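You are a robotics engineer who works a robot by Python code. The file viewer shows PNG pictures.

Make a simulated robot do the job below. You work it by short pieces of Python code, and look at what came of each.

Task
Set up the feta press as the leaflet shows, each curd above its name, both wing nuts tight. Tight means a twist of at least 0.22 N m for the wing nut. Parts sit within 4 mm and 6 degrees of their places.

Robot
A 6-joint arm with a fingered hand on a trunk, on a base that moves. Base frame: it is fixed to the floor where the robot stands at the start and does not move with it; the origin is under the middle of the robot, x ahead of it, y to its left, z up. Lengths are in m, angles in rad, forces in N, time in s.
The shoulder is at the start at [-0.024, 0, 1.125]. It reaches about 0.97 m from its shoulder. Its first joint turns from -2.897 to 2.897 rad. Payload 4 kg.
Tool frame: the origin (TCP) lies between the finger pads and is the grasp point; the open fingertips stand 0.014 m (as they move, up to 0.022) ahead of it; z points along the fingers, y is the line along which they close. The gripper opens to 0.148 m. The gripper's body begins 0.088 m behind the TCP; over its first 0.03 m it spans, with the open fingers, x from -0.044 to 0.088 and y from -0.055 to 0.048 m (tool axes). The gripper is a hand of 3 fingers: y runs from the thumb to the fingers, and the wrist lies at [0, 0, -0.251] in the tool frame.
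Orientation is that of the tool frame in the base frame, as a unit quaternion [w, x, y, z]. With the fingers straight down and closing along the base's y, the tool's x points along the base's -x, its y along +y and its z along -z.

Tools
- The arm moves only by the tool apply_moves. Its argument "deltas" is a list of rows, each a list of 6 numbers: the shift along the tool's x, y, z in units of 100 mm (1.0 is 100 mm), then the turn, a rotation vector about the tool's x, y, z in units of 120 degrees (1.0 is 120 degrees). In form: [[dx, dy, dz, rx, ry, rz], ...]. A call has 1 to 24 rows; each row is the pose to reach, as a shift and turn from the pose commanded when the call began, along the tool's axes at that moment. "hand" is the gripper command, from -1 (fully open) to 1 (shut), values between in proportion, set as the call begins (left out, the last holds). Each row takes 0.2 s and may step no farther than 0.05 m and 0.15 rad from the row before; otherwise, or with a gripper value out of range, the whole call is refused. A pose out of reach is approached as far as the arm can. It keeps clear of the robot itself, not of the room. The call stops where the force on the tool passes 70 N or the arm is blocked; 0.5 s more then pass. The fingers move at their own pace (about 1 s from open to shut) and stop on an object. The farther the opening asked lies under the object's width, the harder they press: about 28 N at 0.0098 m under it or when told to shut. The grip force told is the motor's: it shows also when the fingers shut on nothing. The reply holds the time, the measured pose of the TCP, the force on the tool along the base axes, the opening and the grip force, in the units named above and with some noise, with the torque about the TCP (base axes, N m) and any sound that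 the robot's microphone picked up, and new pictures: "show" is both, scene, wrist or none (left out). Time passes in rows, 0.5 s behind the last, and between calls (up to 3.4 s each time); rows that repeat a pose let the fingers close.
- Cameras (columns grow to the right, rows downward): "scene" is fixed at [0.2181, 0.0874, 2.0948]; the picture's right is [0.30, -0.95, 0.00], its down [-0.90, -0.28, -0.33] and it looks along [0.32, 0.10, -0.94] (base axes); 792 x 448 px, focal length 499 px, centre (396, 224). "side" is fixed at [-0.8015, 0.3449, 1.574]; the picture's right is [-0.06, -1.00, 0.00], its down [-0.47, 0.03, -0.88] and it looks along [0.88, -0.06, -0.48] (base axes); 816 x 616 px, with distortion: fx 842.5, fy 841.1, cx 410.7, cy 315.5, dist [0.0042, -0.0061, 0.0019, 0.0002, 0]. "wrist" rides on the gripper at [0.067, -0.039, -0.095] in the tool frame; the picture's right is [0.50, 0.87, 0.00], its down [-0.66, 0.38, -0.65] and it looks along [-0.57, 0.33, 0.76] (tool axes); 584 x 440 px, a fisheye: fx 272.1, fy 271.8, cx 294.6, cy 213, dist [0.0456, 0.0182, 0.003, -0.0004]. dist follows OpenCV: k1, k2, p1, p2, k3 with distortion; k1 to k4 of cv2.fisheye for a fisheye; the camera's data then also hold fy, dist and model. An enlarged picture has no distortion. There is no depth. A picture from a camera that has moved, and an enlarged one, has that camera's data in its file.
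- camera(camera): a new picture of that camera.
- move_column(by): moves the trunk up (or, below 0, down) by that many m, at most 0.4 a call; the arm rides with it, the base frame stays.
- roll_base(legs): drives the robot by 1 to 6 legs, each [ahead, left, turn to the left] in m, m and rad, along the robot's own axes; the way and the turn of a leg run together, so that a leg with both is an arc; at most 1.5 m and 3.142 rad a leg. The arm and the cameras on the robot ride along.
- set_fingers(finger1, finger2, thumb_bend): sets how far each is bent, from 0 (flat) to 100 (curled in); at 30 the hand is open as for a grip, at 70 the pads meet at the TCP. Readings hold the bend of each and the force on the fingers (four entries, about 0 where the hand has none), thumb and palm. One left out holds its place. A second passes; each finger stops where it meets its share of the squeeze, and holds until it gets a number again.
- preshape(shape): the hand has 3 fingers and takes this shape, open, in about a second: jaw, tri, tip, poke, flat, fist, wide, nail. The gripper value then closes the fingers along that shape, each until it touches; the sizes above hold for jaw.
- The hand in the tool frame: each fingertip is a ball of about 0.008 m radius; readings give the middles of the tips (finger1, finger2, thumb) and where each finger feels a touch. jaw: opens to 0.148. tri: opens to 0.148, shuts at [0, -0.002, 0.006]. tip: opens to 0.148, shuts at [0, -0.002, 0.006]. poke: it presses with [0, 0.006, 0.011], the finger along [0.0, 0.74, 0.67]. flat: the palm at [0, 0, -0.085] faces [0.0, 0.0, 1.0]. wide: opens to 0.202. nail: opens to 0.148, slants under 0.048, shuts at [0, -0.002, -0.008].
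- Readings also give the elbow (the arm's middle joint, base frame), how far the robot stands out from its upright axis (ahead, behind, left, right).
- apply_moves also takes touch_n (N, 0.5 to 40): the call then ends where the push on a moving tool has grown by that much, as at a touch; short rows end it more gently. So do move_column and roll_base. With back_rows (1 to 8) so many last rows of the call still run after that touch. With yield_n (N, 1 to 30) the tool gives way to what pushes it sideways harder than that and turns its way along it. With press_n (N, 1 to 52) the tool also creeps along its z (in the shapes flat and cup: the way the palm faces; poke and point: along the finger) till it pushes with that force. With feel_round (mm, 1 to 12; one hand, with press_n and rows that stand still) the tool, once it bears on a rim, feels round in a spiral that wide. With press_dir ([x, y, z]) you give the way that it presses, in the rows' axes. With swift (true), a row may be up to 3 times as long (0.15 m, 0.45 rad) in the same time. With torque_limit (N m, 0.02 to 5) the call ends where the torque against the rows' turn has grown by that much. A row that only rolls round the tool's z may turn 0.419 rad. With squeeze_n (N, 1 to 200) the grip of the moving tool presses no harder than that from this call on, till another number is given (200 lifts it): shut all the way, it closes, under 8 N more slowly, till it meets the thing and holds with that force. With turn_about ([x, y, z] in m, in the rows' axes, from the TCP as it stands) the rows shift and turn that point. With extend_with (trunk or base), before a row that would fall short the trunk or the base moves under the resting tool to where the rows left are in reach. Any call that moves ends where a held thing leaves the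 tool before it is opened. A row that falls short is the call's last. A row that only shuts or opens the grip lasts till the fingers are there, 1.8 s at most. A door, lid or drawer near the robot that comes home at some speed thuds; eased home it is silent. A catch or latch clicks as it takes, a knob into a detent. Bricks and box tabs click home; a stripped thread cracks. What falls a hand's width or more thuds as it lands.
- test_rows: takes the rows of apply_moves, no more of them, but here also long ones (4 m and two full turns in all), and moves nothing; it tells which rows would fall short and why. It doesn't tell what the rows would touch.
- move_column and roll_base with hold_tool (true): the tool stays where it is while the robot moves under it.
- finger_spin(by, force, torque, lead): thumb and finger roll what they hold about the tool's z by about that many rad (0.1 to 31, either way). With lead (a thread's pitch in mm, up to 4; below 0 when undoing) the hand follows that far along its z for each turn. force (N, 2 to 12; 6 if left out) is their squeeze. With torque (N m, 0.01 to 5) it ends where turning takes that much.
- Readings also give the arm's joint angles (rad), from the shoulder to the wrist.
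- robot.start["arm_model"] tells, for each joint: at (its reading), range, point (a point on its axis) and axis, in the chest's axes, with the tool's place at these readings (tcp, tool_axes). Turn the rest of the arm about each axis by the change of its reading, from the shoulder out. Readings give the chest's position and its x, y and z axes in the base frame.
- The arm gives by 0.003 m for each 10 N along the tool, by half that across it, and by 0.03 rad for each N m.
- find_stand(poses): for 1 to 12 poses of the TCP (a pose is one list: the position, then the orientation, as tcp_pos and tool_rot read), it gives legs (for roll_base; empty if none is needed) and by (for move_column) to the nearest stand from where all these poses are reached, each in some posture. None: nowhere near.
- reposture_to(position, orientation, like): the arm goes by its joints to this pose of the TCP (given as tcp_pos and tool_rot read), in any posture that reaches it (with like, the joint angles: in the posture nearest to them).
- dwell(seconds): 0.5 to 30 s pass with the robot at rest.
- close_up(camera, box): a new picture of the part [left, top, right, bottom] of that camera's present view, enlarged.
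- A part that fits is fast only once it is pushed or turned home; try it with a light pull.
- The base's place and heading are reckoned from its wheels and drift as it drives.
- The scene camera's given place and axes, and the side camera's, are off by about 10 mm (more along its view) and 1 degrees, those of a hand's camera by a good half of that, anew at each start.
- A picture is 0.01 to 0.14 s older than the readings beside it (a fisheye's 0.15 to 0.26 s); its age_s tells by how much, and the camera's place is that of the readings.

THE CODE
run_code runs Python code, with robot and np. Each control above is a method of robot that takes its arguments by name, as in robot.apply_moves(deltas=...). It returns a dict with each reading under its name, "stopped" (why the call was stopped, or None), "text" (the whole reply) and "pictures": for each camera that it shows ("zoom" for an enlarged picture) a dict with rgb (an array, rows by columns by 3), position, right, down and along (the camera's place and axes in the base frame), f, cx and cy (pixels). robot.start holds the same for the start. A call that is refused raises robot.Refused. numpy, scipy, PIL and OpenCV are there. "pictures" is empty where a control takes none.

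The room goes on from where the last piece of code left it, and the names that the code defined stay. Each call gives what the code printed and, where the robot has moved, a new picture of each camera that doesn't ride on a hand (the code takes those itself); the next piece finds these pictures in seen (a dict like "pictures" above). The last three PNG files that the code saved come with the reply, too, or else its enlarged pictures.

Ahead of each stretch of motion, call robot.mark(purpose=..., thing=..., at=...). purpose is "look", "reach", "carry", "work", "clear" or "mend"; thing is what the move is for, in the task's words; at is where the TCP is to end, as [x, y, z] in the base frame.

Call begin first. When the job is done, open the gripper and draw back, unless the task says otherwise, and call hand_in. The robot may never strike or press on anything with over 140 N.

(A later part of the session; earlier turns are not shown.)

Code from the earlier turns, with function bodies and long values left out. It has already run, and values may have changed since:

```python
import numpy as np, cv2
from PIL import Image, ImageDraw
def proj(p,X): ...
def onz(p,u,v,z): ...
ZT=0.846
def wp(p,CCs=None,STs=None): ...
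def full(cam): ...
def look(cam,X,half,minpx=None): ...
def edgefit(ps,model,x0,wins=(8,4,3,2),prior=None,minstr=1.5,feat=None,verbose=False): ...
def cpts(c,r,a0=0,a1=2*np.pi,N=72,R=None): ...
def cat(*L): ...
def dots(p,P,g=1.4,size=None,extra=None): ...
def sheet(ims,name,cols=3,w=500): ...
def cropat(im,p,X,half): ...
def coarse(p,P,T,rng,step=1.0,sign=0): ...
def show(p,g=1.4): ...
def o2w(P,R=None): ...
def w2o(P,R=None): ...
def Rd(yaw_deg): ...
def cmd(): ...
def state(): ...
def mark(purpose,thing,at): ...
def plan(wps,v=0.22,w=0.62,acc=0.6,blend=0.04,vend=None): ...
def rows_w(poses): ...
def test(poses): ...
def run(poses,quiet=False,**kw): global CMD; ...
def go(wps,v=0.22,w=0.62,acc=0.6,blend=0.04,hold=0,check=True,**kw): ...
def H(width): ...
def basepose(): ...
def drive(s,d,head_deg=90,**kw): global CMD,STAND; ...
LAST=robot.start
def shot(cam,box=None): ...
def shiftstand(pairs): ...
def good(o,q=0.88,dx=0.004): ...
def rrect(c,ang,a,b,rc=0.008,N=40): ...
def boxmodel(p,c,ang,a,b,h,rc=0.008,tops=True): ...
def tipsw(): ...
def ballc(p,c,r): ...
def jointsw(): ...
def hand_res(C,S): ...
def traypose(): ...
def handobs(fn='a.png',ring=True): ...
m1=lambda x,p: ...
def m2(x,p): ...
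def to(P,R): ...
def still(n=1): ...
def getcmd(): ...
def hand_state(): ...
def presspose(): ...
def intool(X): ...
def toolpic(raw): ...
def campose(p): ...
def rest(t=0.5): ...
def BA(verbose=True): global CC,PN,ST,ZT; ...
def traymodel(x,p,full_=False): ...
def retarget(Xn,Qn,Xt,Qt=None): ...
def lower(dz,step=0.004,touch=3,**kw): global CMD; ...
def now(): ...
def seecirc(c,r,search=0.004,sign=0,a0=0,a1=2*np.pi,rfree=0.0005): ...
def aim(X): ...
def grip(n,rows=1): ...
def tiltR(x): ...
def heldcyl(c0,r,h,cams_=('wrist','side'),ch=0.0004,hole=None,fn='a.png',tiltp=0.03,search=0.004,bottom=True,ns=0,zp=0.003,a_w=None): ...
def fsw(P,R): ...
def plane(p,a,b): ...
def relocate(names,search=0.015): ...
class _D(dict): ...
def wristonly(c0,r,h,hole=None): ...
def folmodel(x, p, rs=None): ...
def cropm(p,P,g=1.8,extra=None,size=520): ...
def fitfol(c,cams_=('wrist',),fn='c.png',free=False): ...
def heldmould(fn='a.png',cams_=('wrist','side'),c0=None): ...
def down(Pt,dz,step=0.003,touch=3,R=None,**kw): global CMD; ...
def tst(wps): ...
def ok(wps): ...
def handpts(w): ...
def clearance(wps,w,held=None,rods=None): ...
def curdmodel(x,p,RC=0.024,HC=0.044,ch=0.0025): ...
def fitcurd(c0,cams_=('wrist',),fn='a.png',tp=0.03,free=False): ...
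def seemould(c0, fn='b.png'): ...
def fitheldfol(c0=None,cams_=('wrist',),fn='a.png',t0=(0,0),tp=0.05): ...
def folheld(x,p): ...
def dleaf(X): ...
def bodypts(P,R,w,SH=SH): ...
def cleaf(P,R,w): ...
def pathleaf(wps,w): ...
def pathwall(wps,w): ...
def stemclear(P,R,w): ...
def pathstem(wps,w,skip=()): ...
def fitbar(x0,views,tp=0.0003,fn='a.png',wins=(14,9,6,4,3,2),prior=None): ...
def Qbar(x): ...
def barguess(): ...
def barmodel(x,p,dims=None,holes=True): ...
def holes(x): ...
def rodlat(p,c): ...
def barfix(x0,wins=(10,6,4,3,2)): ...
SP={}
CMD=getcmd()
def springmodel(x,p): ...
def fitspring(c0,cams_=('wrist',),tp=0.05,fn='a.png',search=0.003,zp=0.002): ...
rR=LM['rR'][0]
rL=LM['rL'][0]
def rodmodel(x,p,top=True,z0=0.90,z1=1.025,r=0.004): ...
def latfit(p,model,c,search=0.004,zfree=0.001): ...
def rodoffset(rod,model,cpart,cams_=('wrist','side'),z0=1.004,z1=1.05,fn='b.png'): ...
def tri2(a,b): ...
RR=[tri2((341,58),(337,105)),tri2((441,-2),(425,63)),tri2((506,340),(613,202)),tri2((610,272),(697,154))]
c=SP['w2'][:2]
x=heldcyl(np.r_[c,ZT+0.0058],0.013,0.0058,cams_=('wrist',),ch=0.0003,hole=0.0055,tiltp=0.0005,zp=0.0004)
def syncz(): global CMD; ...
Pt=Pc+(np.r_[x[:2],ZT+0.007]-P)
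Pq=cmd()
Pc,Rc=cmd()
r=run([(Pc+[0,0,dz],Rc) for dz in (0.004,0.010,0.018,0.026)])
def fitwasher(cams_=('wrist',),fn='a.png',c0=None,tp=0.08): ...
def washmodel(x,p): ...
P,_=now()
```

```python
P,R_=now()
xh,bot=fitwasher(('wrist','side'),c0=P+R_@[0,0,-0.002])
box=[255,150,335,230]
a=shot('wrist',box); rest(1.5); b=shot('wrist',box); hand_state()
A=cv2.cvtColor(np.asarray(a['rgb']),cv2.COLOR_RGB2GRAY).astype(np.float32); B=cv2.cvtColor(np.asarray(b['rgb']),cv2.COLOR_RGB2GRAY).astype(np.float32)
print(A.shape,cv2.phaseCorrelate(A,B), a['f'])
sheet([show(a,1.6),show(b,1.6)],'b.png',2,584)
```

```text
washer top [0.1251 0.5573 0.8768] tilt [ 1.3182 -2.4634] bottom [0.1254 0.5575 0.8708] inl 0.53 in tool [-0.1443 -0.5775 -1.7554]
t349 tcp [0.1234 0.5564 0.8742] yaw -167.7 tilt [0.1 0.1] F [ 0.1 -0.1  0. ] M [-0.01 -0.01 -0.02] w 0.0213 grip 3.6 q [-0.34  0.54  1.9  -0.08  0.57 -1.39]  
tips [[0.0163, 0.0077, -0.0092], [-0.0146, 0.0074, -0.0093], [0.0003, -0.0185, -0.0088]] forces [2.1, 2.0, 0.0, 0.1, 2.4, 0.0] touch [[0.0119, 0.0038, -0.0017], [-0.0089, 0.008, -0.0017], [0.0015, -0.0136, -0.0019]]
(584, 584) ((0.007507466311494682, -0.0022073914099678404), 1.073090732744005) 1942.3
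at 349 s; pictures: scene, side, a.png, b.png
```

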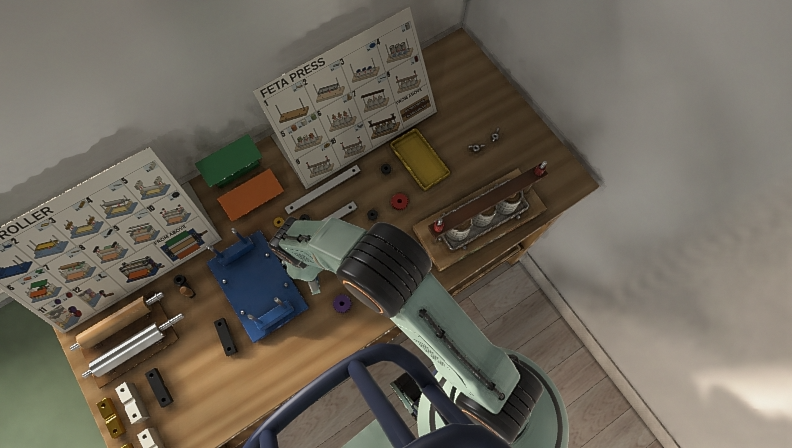

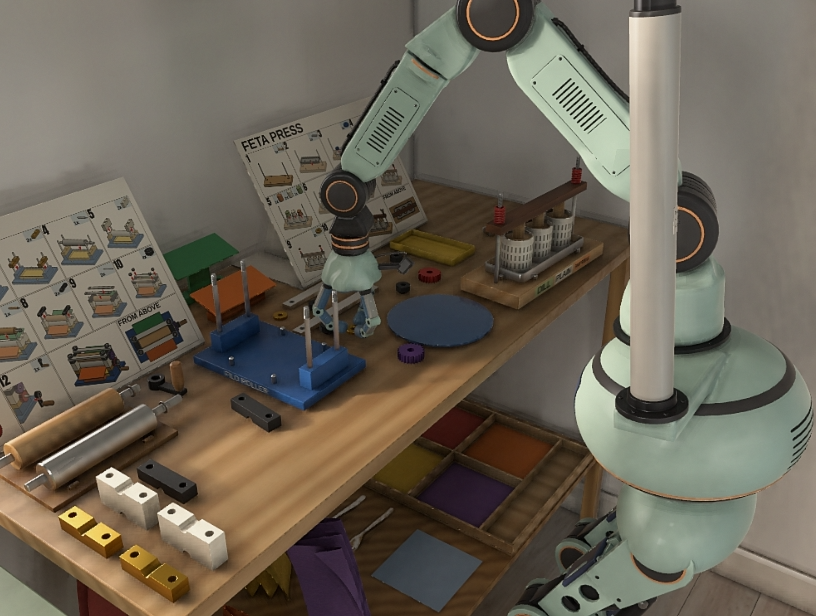

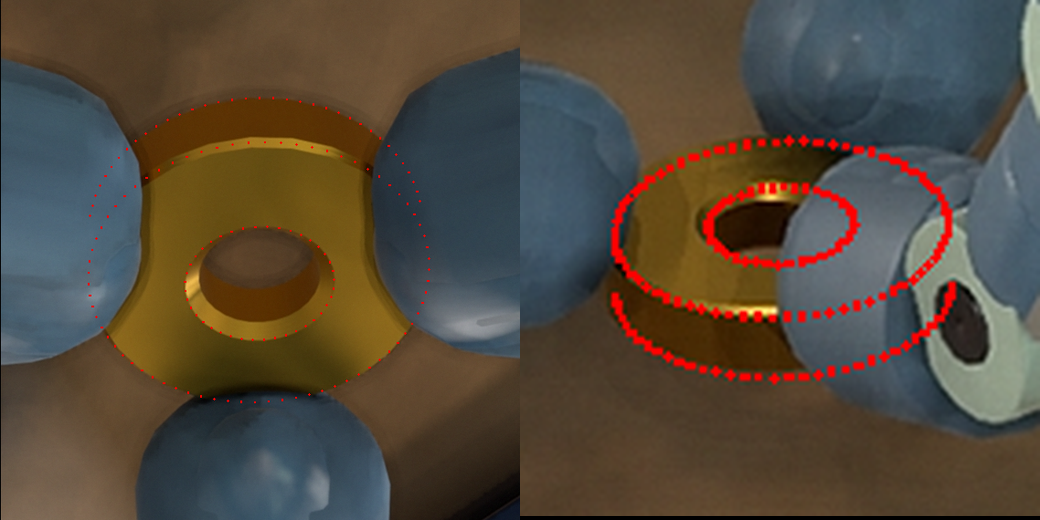

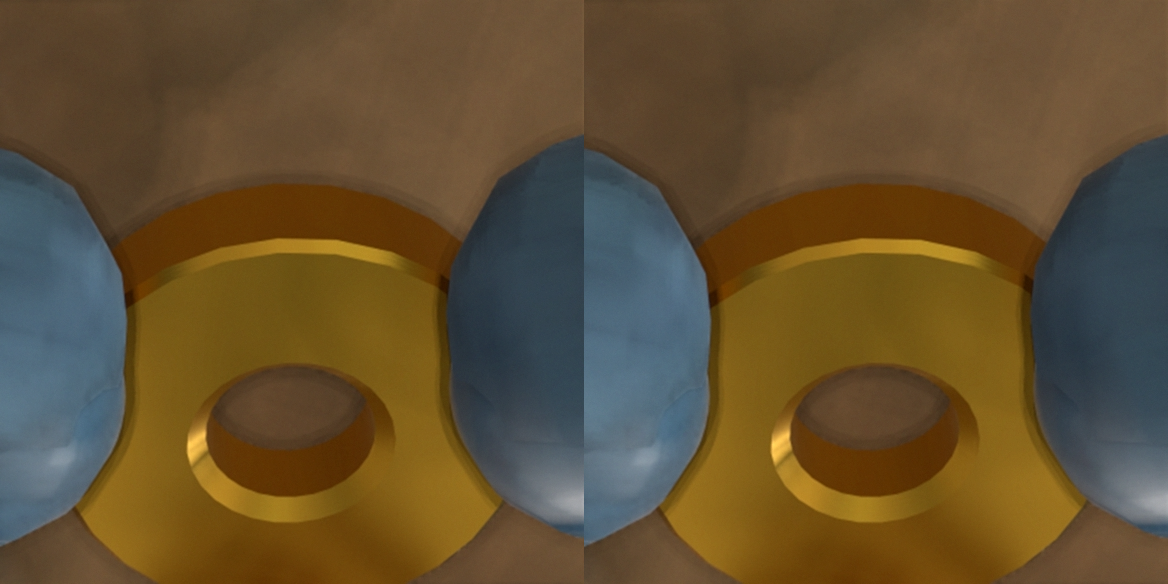

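```python
Pc,Rc=cmd(); R=Rc
off=cmd()[0]-now()[0]; print(off)
T=np.r_[rL[:2]+[0.0005,-0.002],rL[2]+0.0045+0.006]
wps=[(Pc+[0.01,0,0.07],Rc),(np.array([0.32,0.475,1.088]),R),(np.r_[T[:2],1.088],R),(T,R)]
mark('carry','washer',np.r_[T[:2],1.0335])
go(wps,blend=0.02,v=0.16,acc=0.3)
rest(); hand_state()
P,R_=now(); xh,bot=fitwasher(c0=P+R_@[0,-0.0005,-0.002],tp=0.05)
e=rodoffset(rL,lambda s,p: washmodel(np.r_[xh[:3]+s,xh[3:]],p),bot,z0=1.033,z1=1.051)
```

```text
[-0.0011  0.0003 -0.0003]
t352 tcp [0.4078 0.4474 1.064 ] yaw -167.7 tilt [ 0.1 -0.1] F [ 0.8 -1.  -0.4] M [ 0.02  0.01 -0.01] w 0.0215 grip 5.4 q [ 0.38 -0.03  2.13  0.06  0.92 -2.21]  
t353 tcp [0.4078 0.4474 1.0643] yaw -167.7 tilt [0.1 0.1] F [-0.7 -0.4  0.1] M [-0.   -0.01  0.03] w 0.0215 grip 4.4 q [ 0.38 -0.03  2.13  0.06  0.92 -2.21]  
tips [[0.0163, 0.0077, -0.0092], [-0.0146, 0.0074, -0.0093], [0.0003, -0.0185, -0.0088]] forces [3.0, 2.3, 0.0, 0.0, 3.6, 0.1] touch [[0.0123, 0.0041, -0.0025], [-0.0087, 0.0064, -0.0022], [0.0016, -0.0139, -0.0016]]
washer top [0.4103 0.4494 1.0672] tilt [-2.8175 -2.0516] bottom [0.4105 0.4491 1.0612] inl 0.55 in tool [-0.2667 -1.1031 -2.5223]
wrist n [-0.7321 -0.6812] rod -0.28 (0.74) part -0.00 dz -0.00 (0.68) -> 1.49
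side n [-0.4752  0.8799] rod -0.06 (0.82) part 0.15 dz -1.24 (0.56) -> -0.21
rod from part (mm) [-1.2067 -0.8883]
at 353 s; pictures: scene, side, a.png, b.png
```

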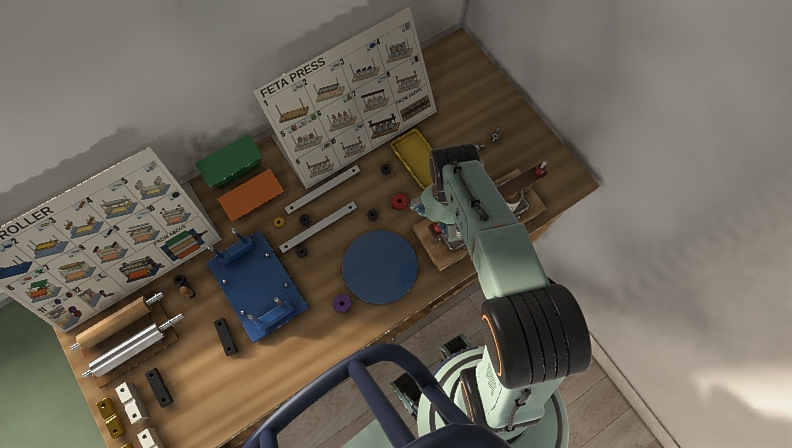

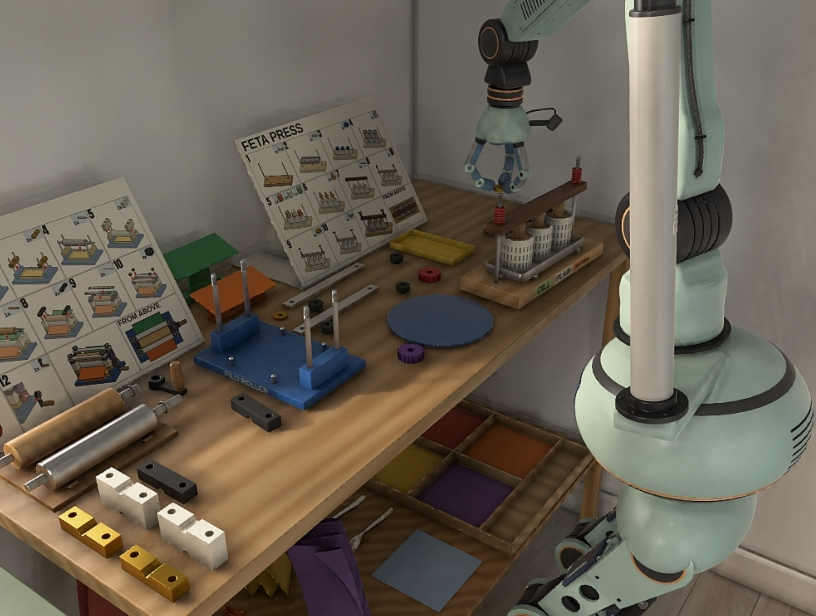

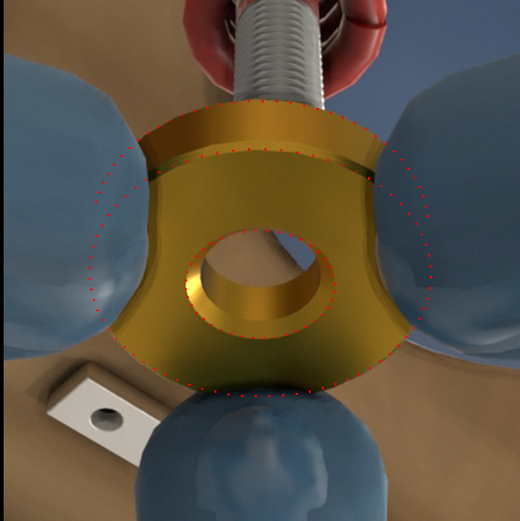

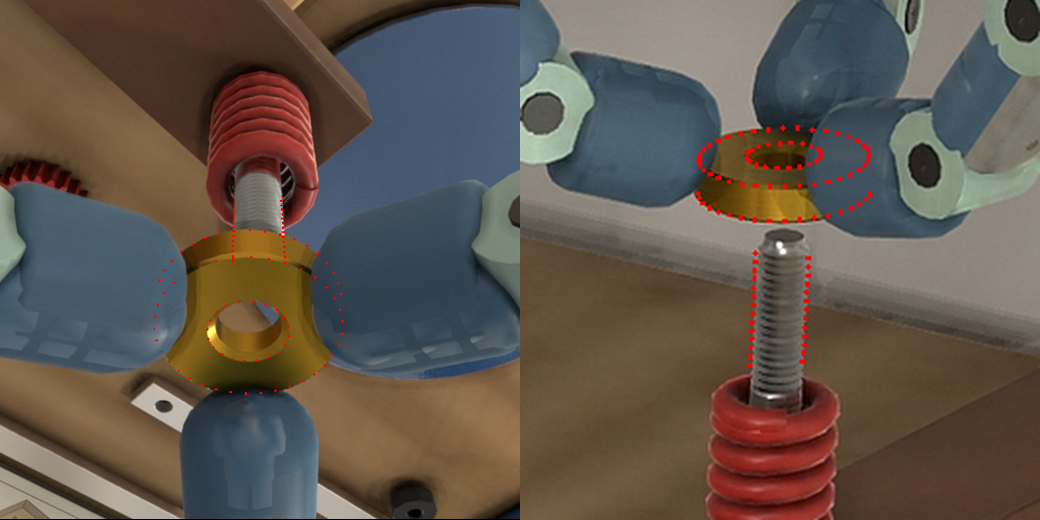

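```python
Pc,Rc=cmd()
r=down(Pc+np.r_[e,0],0.013,step=0.002,touch=2)
hand_state()
p=look('side',rL,0.02); show(p,1.6).save('b.png')
assert not r['stopped'] and LAST['width']>0.018
```

```text
t355 tcp [0.4091 0.4454 1.0514] yaw -167.7 tilt [0.1 0.1] F [ 0.5  0.2 -0.1] M [-0.    0.04 -0.03] w 0.0208 grip 4.4 q [ 0.38 -0.02  2.16  0.06  0.88 -2.21]  
tips [[0.0163, 0.0083, -0.0076], [-0.015, 0.0082, -0.0091], [0.0003, -0.0185, -0.0088]] forces [2.7, 3.1, 0.1, 0.1, 3.1, 0.0] touch [[0.0127, 0.0041, -0.0013], [-0.0106, 0.0058, -0.0021], [0.0015, -0.0141, -0.002]]
at 355 s; pictures: scene, side, b.png
```

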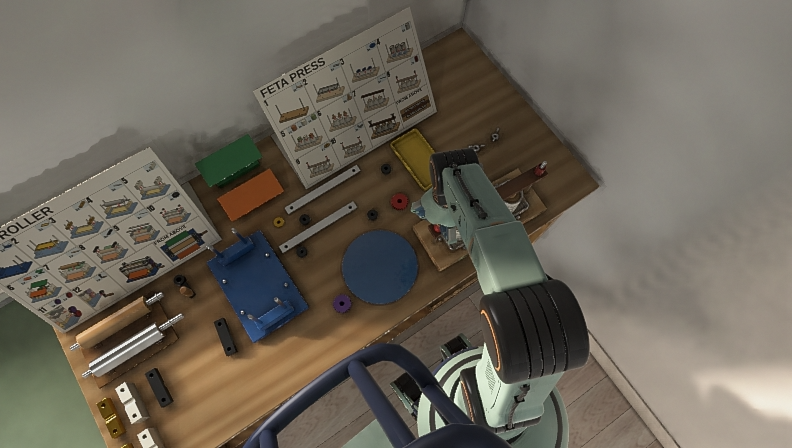

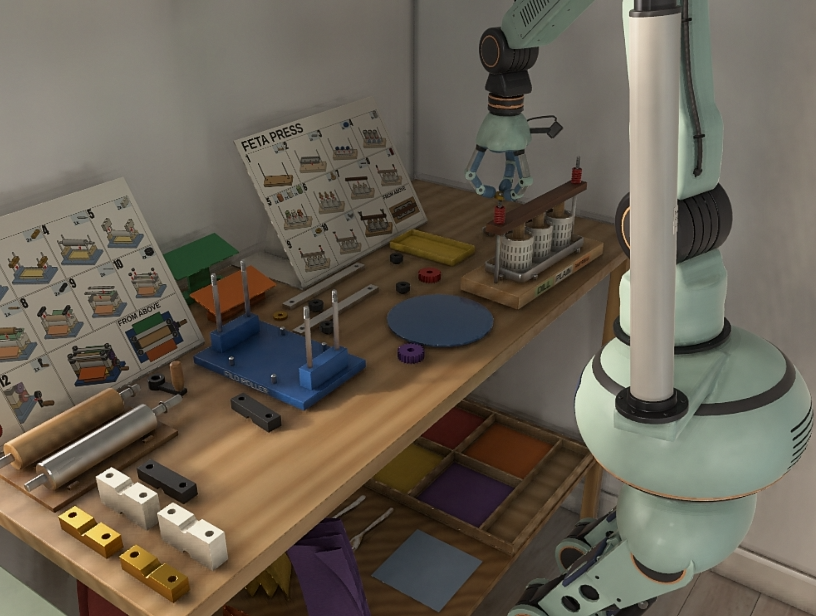

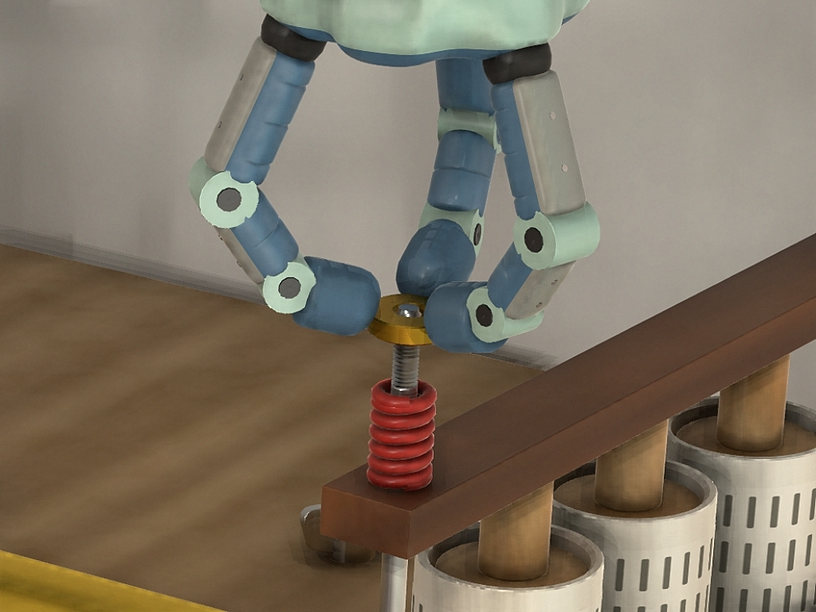

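```python
Pc,Rc=cmd()
r=down(Pc,0.0185,step=0.004,touch=2)
hand_state(); show(look('side',rL-[0,0,0.02],0.02),1.6).save('b.png')
ps=[wp(look('scene',[0.12,0.725,0.86],0.075)),wp(look('side',[0.12,0.735,0.87],0.075))]
# top view at z=0.857
def topview(p,c,half,z,N=900):
    g=np.linspace(-half,half,N); X,Y=np.meshgrid(c[0]+g,c[1]-g); uv=proj(p,np.c_[X.ravel(),Y.ravel(),np.full(X.size,z)]).astype(np.float32)
    im=cv2.remap(np.asarray(p['rgb']),uv[:,0].reshape(N,N),uv[:,1].reshape(N,N),cv2.INTER_CUBIC); im=Image.fromarray(np.clip(im*1.6,0,255).astype(np.uint8)); d=ImageDraw.Draw(im)
    for k in np.arange(-0.08,0.081,0.02):
        u=(k+half)/(2*half)*(N-1); d.line([(u,0),(u,N)],fill=(0,255,255)); d.line([(0,u),(N,u)],fill=(0,255,255)); d.text((u+2,2),'%d'%round(k*1e3),fill=(255,255,0)); d.text((2,u+2),'%d'%round(-k*1e3),fill=(255,255,0))
    return im
topview(wp(look('scene',[0.12,0.725,0.86],0.12)),SP['w1'][:2],0.09,0.857).save('a.png'); show(ps[1],1.6).save('c.png')
```

```text
t356 tcp [0.4088 0.4457 1.033 ] yaw -167.7 tilt [0. 0.] F [-0.8  0.   2.1] M [-0.03  0.02 -0.03] w 0.0208 grip 5.5 q [ 0.38  0.01  2.18  0.07  0.83 -2.21]  
tips [[0.0163, 0.0083, -0.0076], [-0.015, 0.0082, -0.0091], [0.0003, -0.0185, -0.0088]] forces [3.4, 3.4, 0.0, 0.0, 3.2, 0.0] touch [[0.0125, 0.0043, -0.0016], [-0.0099, 0.0046, -0.002], [0.0021, -0.0141, -0.0031]]
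at 356 s; pictures: scene, side, b.png, a.png, c.png
```

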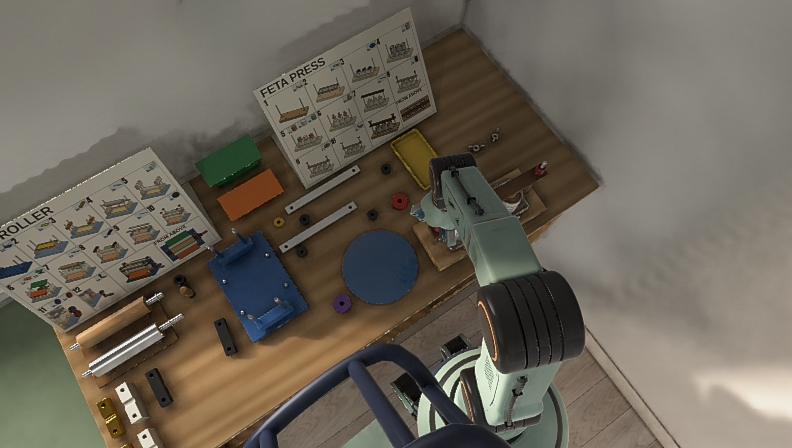

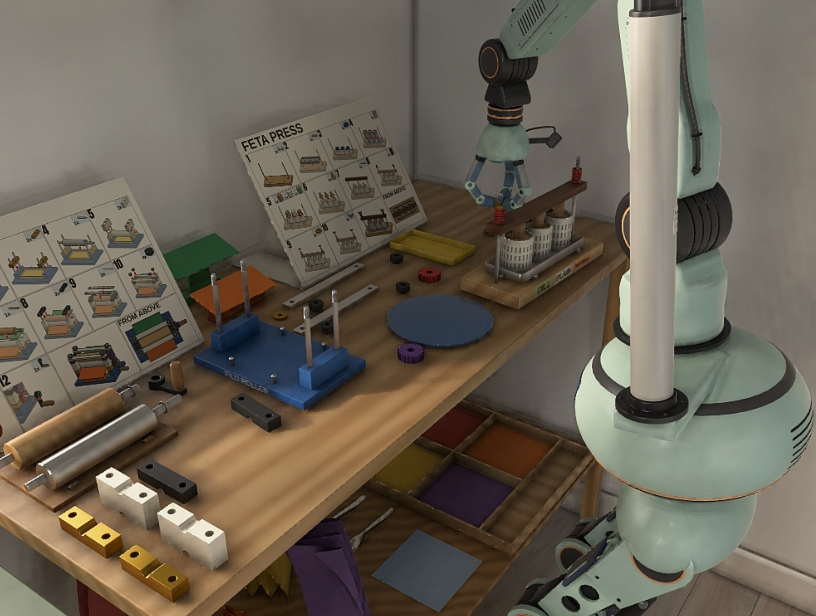

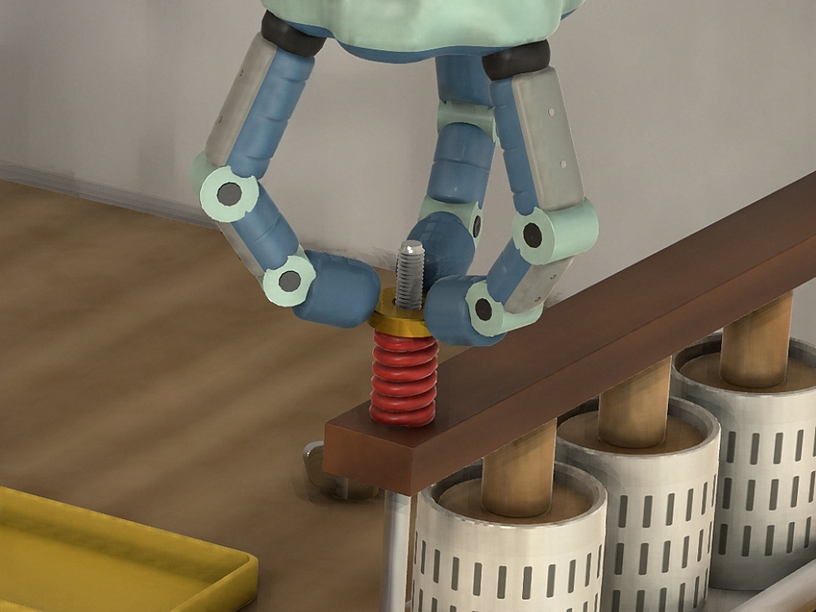

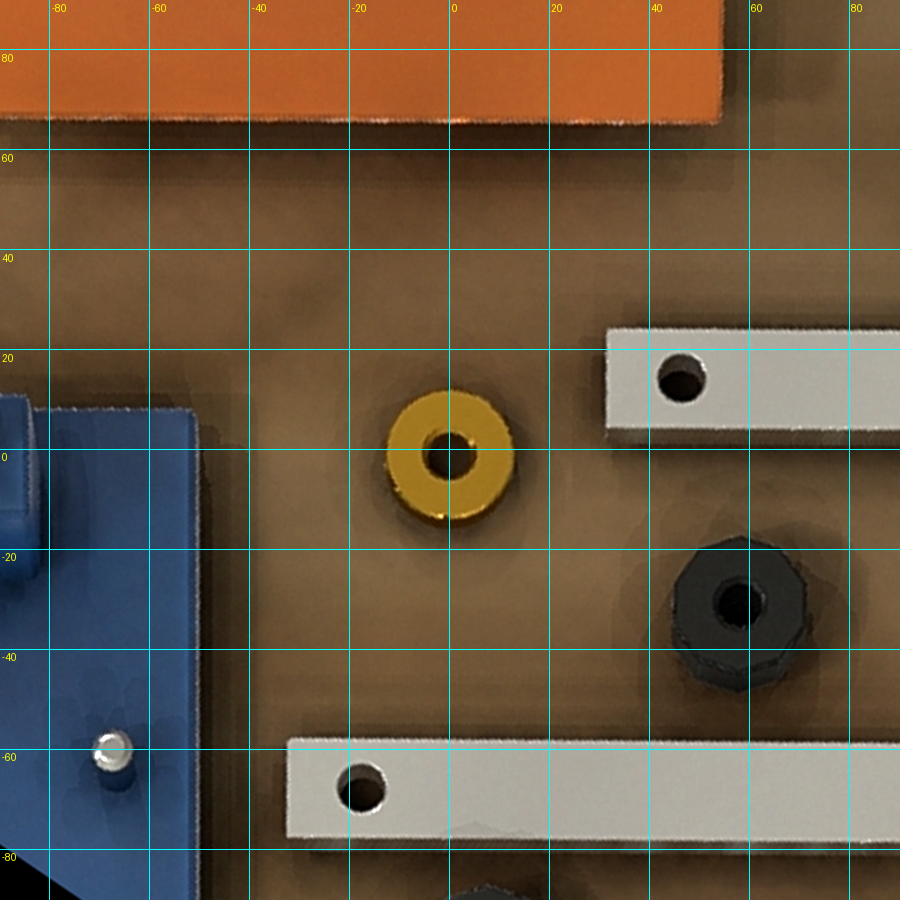

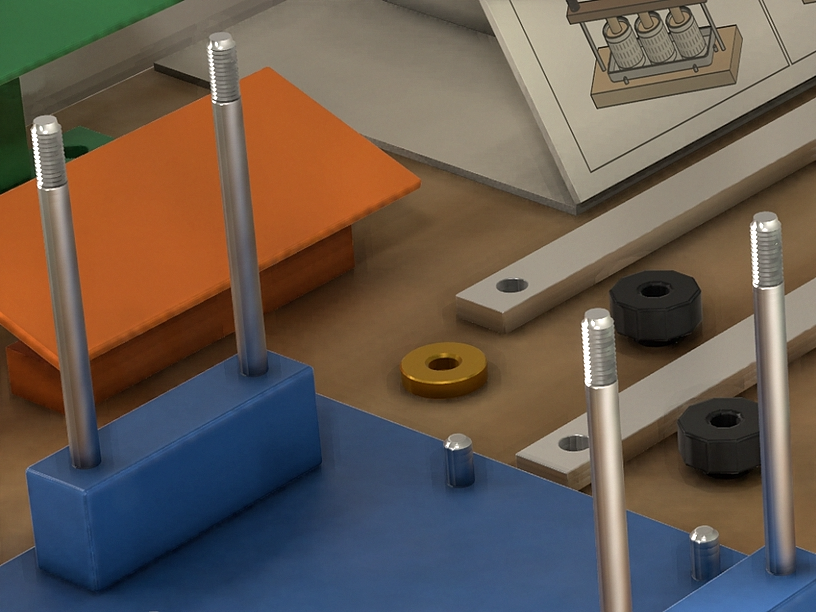

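```python
pt=wp(look('scene',[0.12,0.725,0.86],0.12)); c=SP['w1'][:2]
uv=proj(pt,np.r_[c+[0.0545,0.0654],0.857]); ps=[pt,ps[1]]; rampc=tri2(uv,(421,184)); print('ramp corner',rampc,(rampc-np.r_[c,ZT])*1e3)
def nailpts(r):
    L=[]
    for a in (30,150,270):
        u=np.array([np.cos(np.radians(a)),np.sin(np.radians(a)),0]); t=np.array([-u[1],u[0],0]); Z=np.array([0,0,1.])
        tip=u*r-Z*0.009; j1=u*(r+0.019)-Z*0.0125; j2=u*(0.045+0.66*r)-Z*0.043; j3=u*0.04-Z*0.088
        for s in np.linspace(0,1,5): L.append(np.r_[tip*(1-s)+j1*s,0.0085+0.002*min(1,2*s)*(s<0.9)])
        for k in (-1,0,1):
            L.append(np.r_[j1+t*k*0.004,0.008])
            for s in np.linspace(0.2,1,5): L.append(np.r_[j1*(1-s)+j2*s+t*k*0.003,0.009])
            for s in np.linspace(0.2,1,5): L.append(np.r_[j2*(1-s)+j3*s+t*k*0.003,0.009])
        for k in (-1,1):
            for q in np.radians(np.arange(0,360,45)): L.append(np.r_[j1+t*k*0.0095+0.007*(np.cos(q)*u+np.sin(q)*Z),0.001])
    return np.array(L)
def dbox(X,lo,hi): return np.linalg.norm(np.maximum(0,np.maximum(np.array(lo)-X,X-np.array(hi))),axis=1)
ry=(rampc[1]-c[1])*1e3; rz=(rampc[2]-ZT)*1e3
def obst(X):  # mm, relative to the washer's foot
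    return dict(al2=dbox(X,(31.5,4,-9),(300,24,8)),al1=dbox(X,(-32.5,-78,-9),(300,-58,8)),base=dbox(X,(-300,-300,-9),(-50,4,15.5)),block=dbox(X,(-300,-38,-9),(-80,-4,48)),
      nut=np.hypot(np.maximum(0,np.hypot(X[:,0]-58,X[:,1]+35)-13.5),np.maximum(0,X[:,2]-15)),ramp=dbox(X,(-200,ry,-9),(52,200,rz+4)))
res=[]
for yaw in range(120,240,3):
    for r_ in (0.0235,0.025,0.0265,0.028):
        Hp=nailpts(r_); R=Rd(yaw); X0=Hp[:,:3]@R.T*1e3
        U=np.array([[np.cos(np.radians(yaw+a)),np.sin(np.radians(yaw+a))] for a in (60,-60,180)])
        for ox in range(-6,7):
            for oy in range(-6,7):
                cw=(np.linalg.norm(U*r_*1e3+[ox,oy],axis=1)-7.5-13).min()
                if cw<2: continue
                D=obst(X0+[ox,oy,-0.5]); m={k:round(float((v-Hp[:,3]*1e3).min()),1) for k,v in D.items()}
                res.append((min(m.values()),yaw,r_,ox,oy,round(cw,1),m))
res.sort(key=lambda t:-t[0])
seen_=set()
for t in res:
    if t[1]//6 not in seen_: seen_.add(t[1]//6); print(t)
    if len(seen_)>7: break
```

```text
ramp corner [0.1729 0.7779 0.8772] [53.5511 55.9518 27.7688]
(0.2, 177, 0.0265, -5, -6, np.float64(2.2), {'al2': 1.3, 'al1': 3.5, 'base': 7.1, 'block': 33.8, 'nut': 5.3, 'ramp': 0.2})
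(0.1, 222, 0.028, -6, 4, np.float64(2.9), {'al2': 0.1, 'al1': 6.8, 'base': 2.7, 'block': 18.8, 'nut': 29.1, 'ramp': 1.5})
(-0.8, 180, 0.0265, -4, -6, np.float64(2.8), {'al2': -0.8, 'al1': 2.6, 'base': 10.1, 'block': 37.9, 'nut': 6.9, 'ramp': 1.4})
(-1.1, 219, 0.028, -6, 5, np.float64(2.2), {'al2': -1.1, 'al1': 7.3, 'base': 6.1, 'block': 23.0, 'nut': 31.5, 'ramp': 2.7})
(-1.4, 228, 0.0265, 0, 4, np.float64(2.2), {'al2': -0.2, 'al1': 8.7, 'base': -1.2, 'block': 16.7, 'nut': 18.3, 'ramp': -1.4})
(-1.6, 129, 0.0265, 6, -6, np.float64(2.1), {'al2': 2.8, 'al1': 5.6, 'base': -1.3, 'block': 14.8, 'nut': -1.6, 'ramp': -1.6})
(-1.6, 171, 0.0265, -6, -6, np.float64(2.1), {'al2': 5.4, 'al1': 5.6, 'base': 2.2, 'block': 26.5, 'nut': 2.4, 'ramp': -1.6})
(-2.4, 123, 0.0265, 5, -6, np.float64(2.2), {'al2': 0.1, 'al1': 3.5, 'base': -2.4, 'block': 13.4, 'nut': 3.9, 'ramp': 0.2})
at 356 s; pictures: 1912_zoom.png
```

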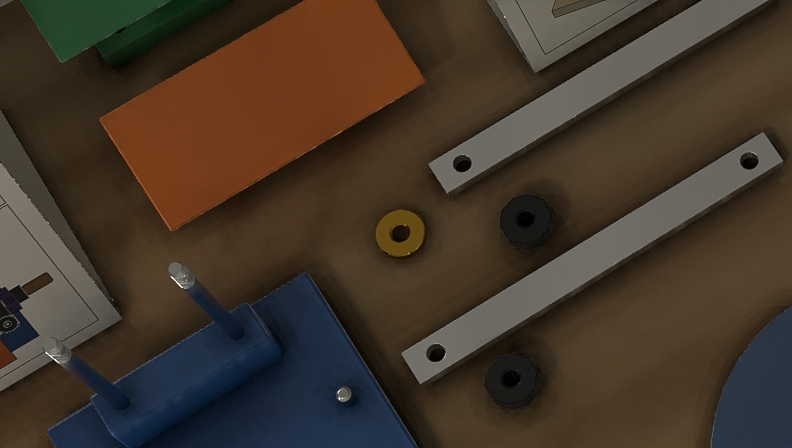

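```python
from scipy.optimize import minimize
def evalpose(v,verbose=False):
    yaw,r_,ox,oy,lx,ly=v; Hp=nailpts(r_*1e-3); R=tiltR(np.radians([lx,ly]))@Rd(yaw); X0=Hp[:,:3]@R.T*1e3
    U=np.array([[np.cos(np.radians(a)),np.sin(np.radians(a)),0] for a in (30,150,270)])
    nails=(U*(r_-5)+[0,0,-0.5])@R.T; z0=-nails[:,2].min()
    tips=(U*r_+[0,0,-9])@R.T+[ox,oy,z0]
    cw=(np.linalg.norm(tips[:,:2],axis=1)-7.5-13).min()
    m={}
    for dz in (0,6,12,20):
        D=obst(X0+[ox,oy,z0+dz])
        for k,w in D.items(): m[k]=min(m.get(k,99),float((w-Hp[:,3]*1e3).min()))
    if verbose: print(np.round(v,1),'cw %.1f'%cw,{k:round(x_,1) for k,x_ in m.items()},'nail heights',np.round(nails[:,2]+z0,1),'z0',round(z0,1))
    return -min(min(m.values()),cw+1.0)+max(0,np.hypot(lx,ly)-4.5)*3
for v0 in ([177,26.5,-5,-6,2,0],[222,28,-6,4,1,1],[228,26.5,0,4,2,0],[129,26.5,6,-6,2,0],[174,28,-7,-6,3,1]):
    best=None
    for k in range(3):
        s_=minimize(evalpose,np.array(v0 if best is None else best.x,float),method='Nelder-Mead',options=dict(maxfev=500,initial_simplex=np.array(v0 if best is None else best.x,float)+np.vstack([np.zeros(6),np.diag([3,1.5,2,2,2,2])*(-1)**k])))
        if best is None or s_.fun<best.fun: best=s_
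    evalpose(best.x,True)
```

```text
[174.1  25.9  -4.2  -5.3   4.4  -1. ] cw 2.6 {'al2': 3.9, 'al1': 3.6, 'base': 5.2, 'block': 31.8, 'nut': 3.6, 'ramp': 3.6} nail heights [0.  2.8 1.7] z0 1.0
[210.6  34.6 -18.8  10.9   3.8  -2.5] cw 9.2 {'al2': 4.9, 'al1': 4.9, 'base': 14.8, 'block': 30.4, 'nut': 51.7, 'ramp': 4.9} nail heights [0.  1.8 4. ] z0 1.4
[217.8  30.8 -13.4   6.6   3.6  -2.6] cw 5.7 {'al2': 4.6, 'al1': 4.6, 'base': 6.2, 'block': 19.5, 'nut': 40.2, 'ramp': 4.6} nail heights [0.  1.  3.4] z0 1.0
[124.3  25.4   5.1  -4.6   3.4   2.9] cw 0.5 {'al2': 1.5, 'al1': 4.2, 'base': 1.4, 'block': 16.6, 'nut': 1.6, 'ramp': 2.9} nail heights [2.5 2.2 0. ] z0 1.1
[174.5  25.6  -4.5  -5.6   3.2   0.7] cw 2.3 {'al2': 3.3, 'al1': 3.9, 'base': 6.4, 'block': 33.0, 'nut': 3.3, 'ramp': 3.3} nail heights [0.  1.9 0.5] z0 0.3
at 356 s; pictures: none, as the robot has not moved
```

```python
Pc,Rc=cmd(); c=SP['w1'][:2]
RW=tiltR(np.radians([3.2,0.7]))@Rd(174.5); OW=np.array([-0.0045,-0.0056])
mark('clear','washer',Pc+[0,0,0.05])
run(still(1),hand=H(0.0345)); hand_state()
wps=[(Pc+[0,0,0.05],Rc),(np.array([0.33,0.51,1.085]),Rd(186)),(np.r_[c+OW+[0.02,-0.02],0.99],RW),(np.r_[c+OW,0.94],RW),(np.r_[c+OW,0.888],RW)]
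print(clearance(wps,0.036,rods=RR),pathleaf(wps,0.036))
mark('reach','washer',np.r_[c+OW,ZT])
go(wps,blend=0.02,v=0.22)
rest(); hand_state()
x=heldcyl(np.r_[c,ZT+0.0058],0.013,0.0058,cams_=('wrist',),ch=0.0003,hole=0.0056,tiltp=0.0005,zp=0.0003)
show(full('wrist'),1.4).save('b.png'); show(look('side',np.r_[c,0.885],0.03),1.5).save('c.png'); print(now()[0],cmd()[0])
```

```text
t357 tcp [0.4089 0.4456 1.0326] yaw -167.7 tilt [0.1 0.1] F [ 0.5 -0.5 -1. ] M [-0.02 -0.02  0.01] w 0.034 grip 0.0 q [ 0.38  0.01  2.18  0.07  0.82 -2.21]  
tips [[0.0221, 0.0122, -0.0077], [-0.022, 0.0121, -0.0089], [0.0003, -0.0254, -0.0081]] forces [0.0, 0.0, 0.0, 0.0, 0.0, 0.0] touch None
[334, 281, 78, 45, 35] [(324, 454, np.float64(0.39), np.float64(0.413)), (291, 386, np.float64(0.413), np.float64(0.498)), (80, 196, np.float64(0.498), np.float64(0.713)), (38, 176, np.float64(0.713), np.float64(0.735)), (12, 176, np.float64(0.732), np.float64(0.735))]
t360 tcp [0.1162 0.7142 0.8881] yaw 174.9 tilt [-0.6  3.1] F [-0.7  0.3  0.7] M [-0.01  0.02  0.03] w 0.0344 grip 0.0 q [-0.27  0.8   1.3  -0.05  0.86 -1.18]  
t361 tcp [0.1161 0.7143 0.8879] yaw 174.9 tilt [-0.5  3.2] F [ 0.8 -0.3 -0.3] M [0.01 0.02 0.  ] w 0.0344 grip 0.1 q [-0.27  0.8   1.3  -0.05  0.86 -1.18]  
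tips [[0.0221, 0.0122, -0.0077], [-0.022, 0.0121, -0.0089], [0.0003, -0.0254, -0.0081]] forces [0.0, 0.1, 0.0, 0.0, 0.0, 0.0] touch None
held: top [0.1198 0.7216 0.8541] tilt deg [-0.004 -0.001] inl 0.68 in tool [-5.1612 -2.8554 34.8302]
[0.1167 0.7148 0.8887] [0.1148 0.7164 0.888 ]
at 361 s; pictures: scene, side, a.png, b.png, c.png
```

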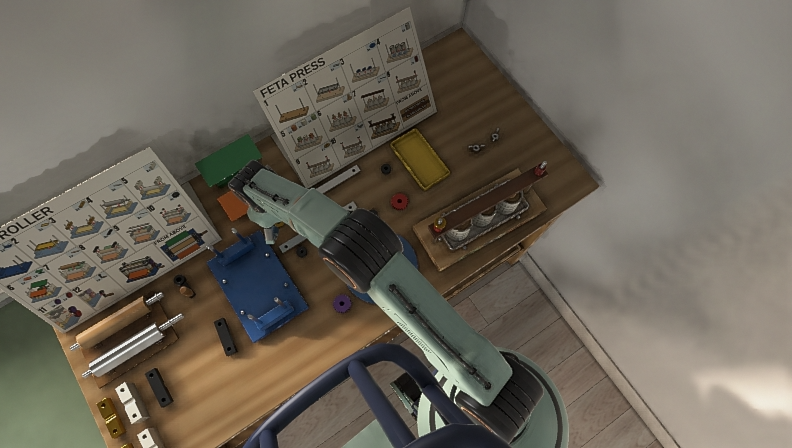

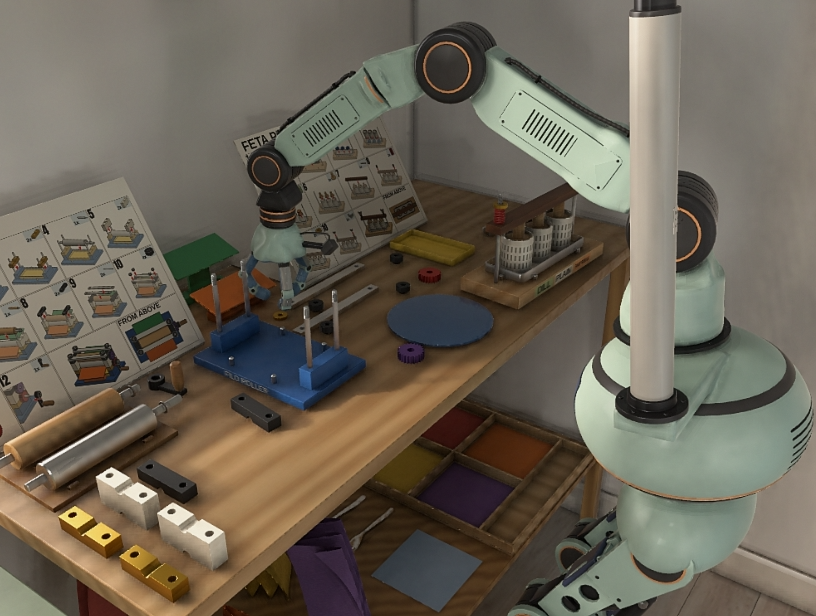

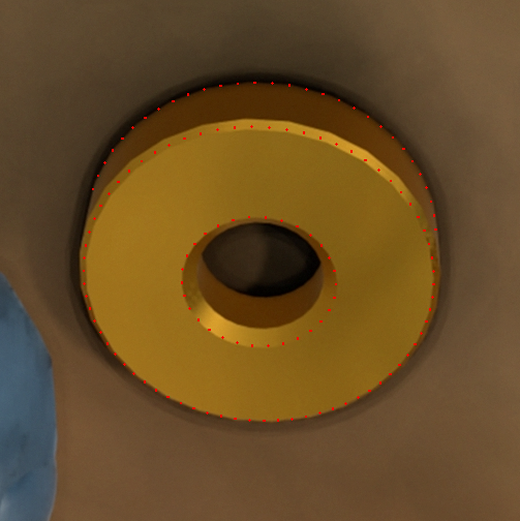

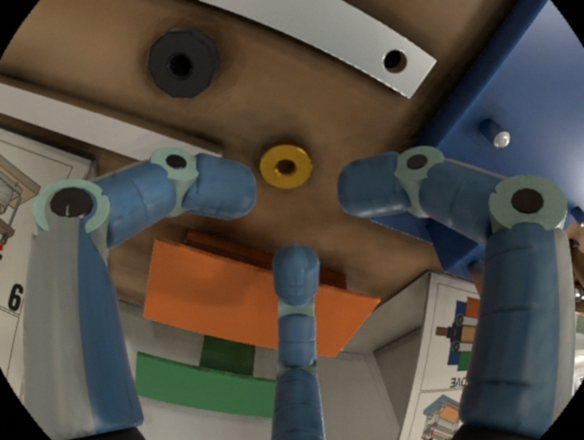

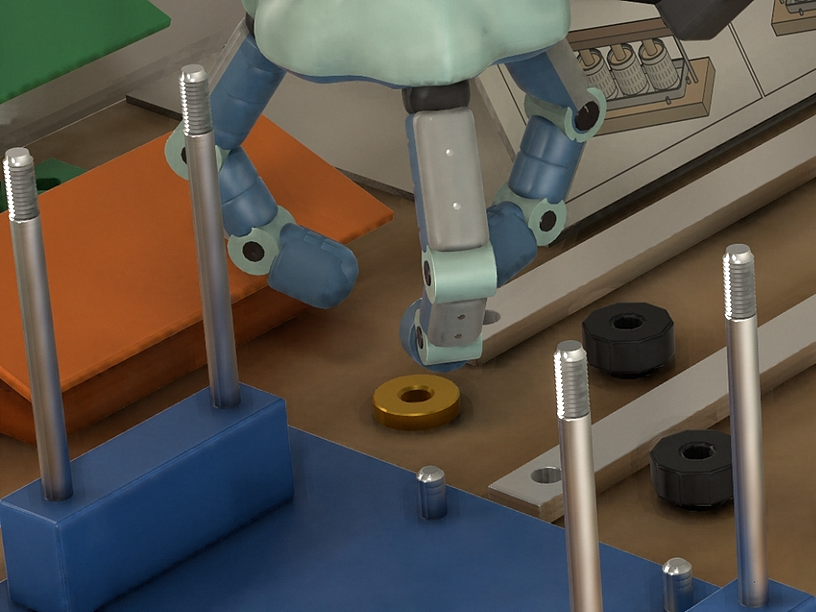

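```python
Pc,Rc=cmd(); P,R_=now(); OW=np.array([-0.0045,-0.0048])
Pt=Pc+(np.r_[x[:2]+OW,0.867]-P)
r=run([(np.r_[Pt[:2],Pc[2]+(Pt[2]-Pc[2])*t],Rc) for t in (0.2,0.45,0.75,1)],touch_n=2)
rest(); hand_state()
x=heldcyl(x[:3],0.013,0.0058,cams_=('wrist',),ch=0.0003,hole=0.0056,tiltp=0.0005,zp=0.0003)
print((now()[0]-x[:3])*1e3)
show(look('wrist',np.r_[c+[0.02,0],0.86],0.05),1.5).save('b.png'); show(look('side',np.r_[c,0.875],0.03),1.5).save('c.png')
```

```text
t362 tcp [0.1129 0.7173 0.8663] yaw 174.8 tilt [-0.6  3.1] F [-0.2 -0.2  0.1] M [-0.01  0.02  0.02] w 0.0344 grip 0.0 q [-0.27  0.85  1.28 -0.06  0.84 -1.18]  
t363 tcp [0.1127 0.7174 0.8663] yaw 174.9 tilt [-0.6  3.1] F [-0.1 -0.2 -0.1] M [ 0.03 -0.03  0.02] w 0.0344 grip 0.0 q [-0.27  0.85  1.28 -0.06  0.83 -1.18]  
tips [[0.0221, 0.0122, -0.0077], [-0.022, 0.0121, -0.0089], [0.0003, -0.0254, -0.0081]] forces [0.0, 0.1, 0.0, 0.0, 0.0, 0.0] touch None
held: top [0.1198 0.7221 0.8545] tilt deg [-0.0053  0.0003] inl 0.62 in tool [-3.5837 -5.8811 12.0142]
[-6.082  -3.6637 11.8894]
at 363 s; pictures: scene, side, a.png, b.png, c.png
```

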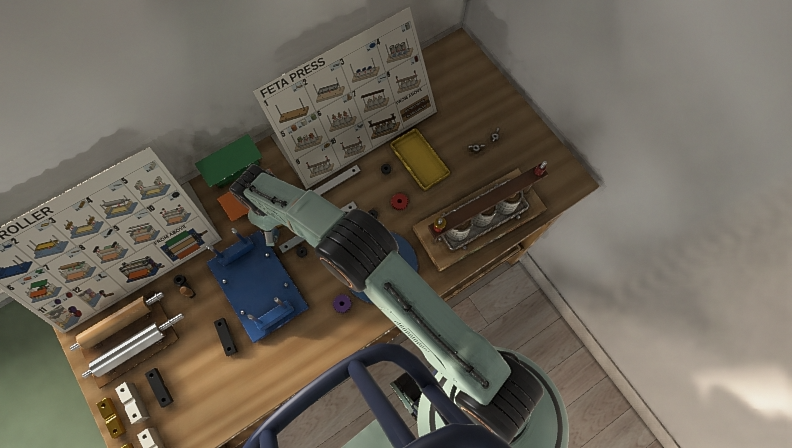

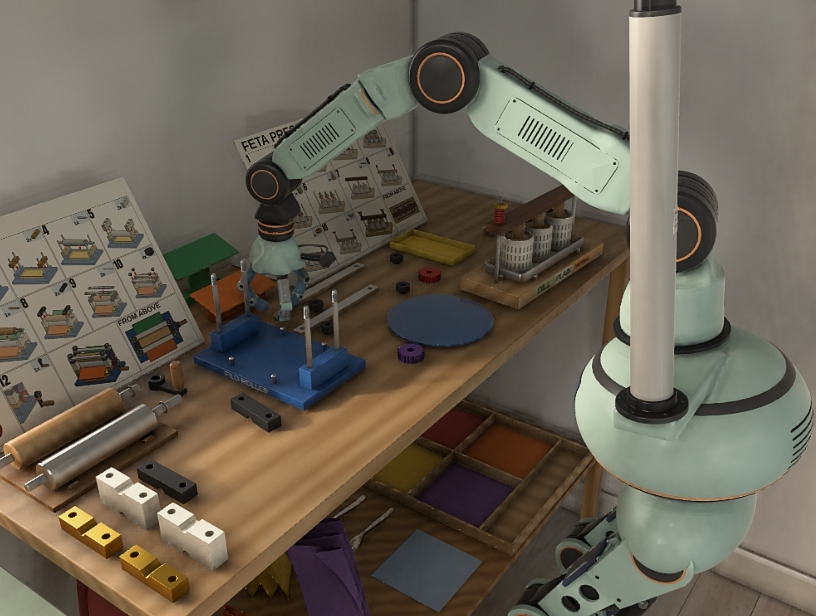

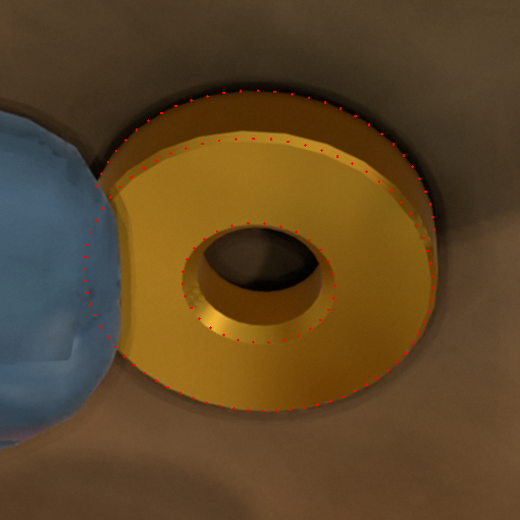

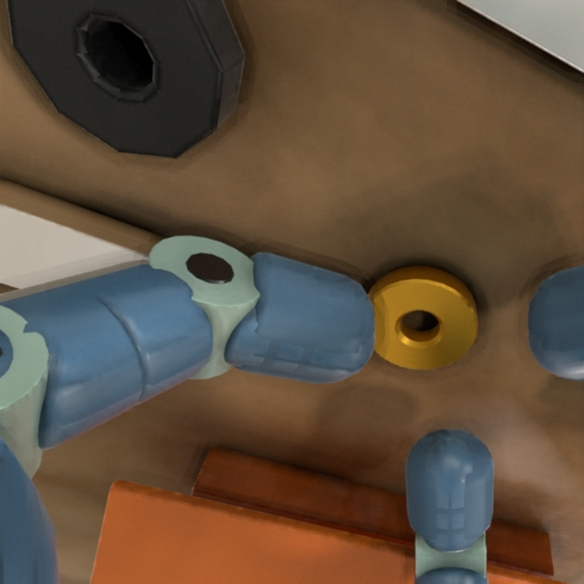

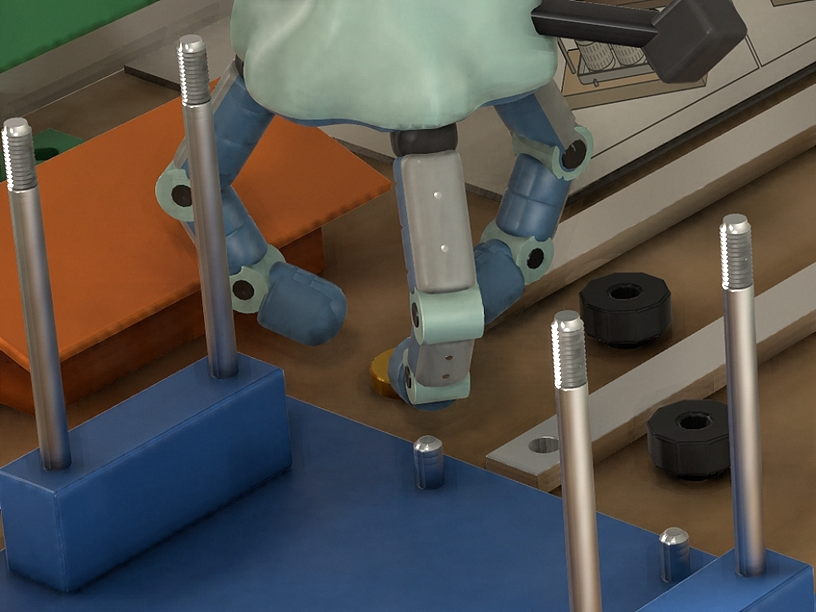

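```python
Pc,Rc=cmd(); P,R_=now()
r=down(Pc+[0.0016,-0.0013,0],P[2]-ZT-0.001,step=0.003,touch=2); hand_state()
r=run(still(4),press_n=3); hand_state(); syncz()
show(look('wrist',np.r_[c+[0.01,0],0.86],0.05),1.5).save('b.png'); show(look('side',np.r_[c,0.865],0.03),1.5).save('c.png'); print(now()[0])
```

```text
t364 tcp [0.1155 0.7171 0.8517] yaw 174.9 tilt [-0.4  3.2] F [-0.1 -0.8 -0.6] M [0.   0.01 0.03] w 0.0344 grip 0.0 q [-0.27  0.87  1.28 -0.06  0.81 -1.18]  
tips [[0.0221, 0.0122, -0.0077], [-0.022, 0.0121, -0.0089], [0.0003, -0.0254, -0.0081]] forces [0.0, 0.0, 0.0, 0.1, 0.0, 0.1] touch None
t366 tcp [0.1164 0.717  0.8498] yaw 174.9 tilt [-0.4  3.2] F [ 0.6 -1.5  4. ] M [-0.03  0.07 -0.02] w 0.0351 grip 0.1 q [-0.27  0.87  1.28 -0.06  0.81 -1.18]  
tips [[0.0207, 0.012, -0.0084], [-0.022, 0.0121, -0.0089], [0.0003, -0.0254, -0.0081]] forces [3.4, 0.1, 0.0, 0.0, 0.0, 0.0] touch [[0.02, 0.0076, -0.0003], None, None]
[0.1165 0.7176 0.8499]
at 366 s; pictures: scene, side, b.png, c.png
```

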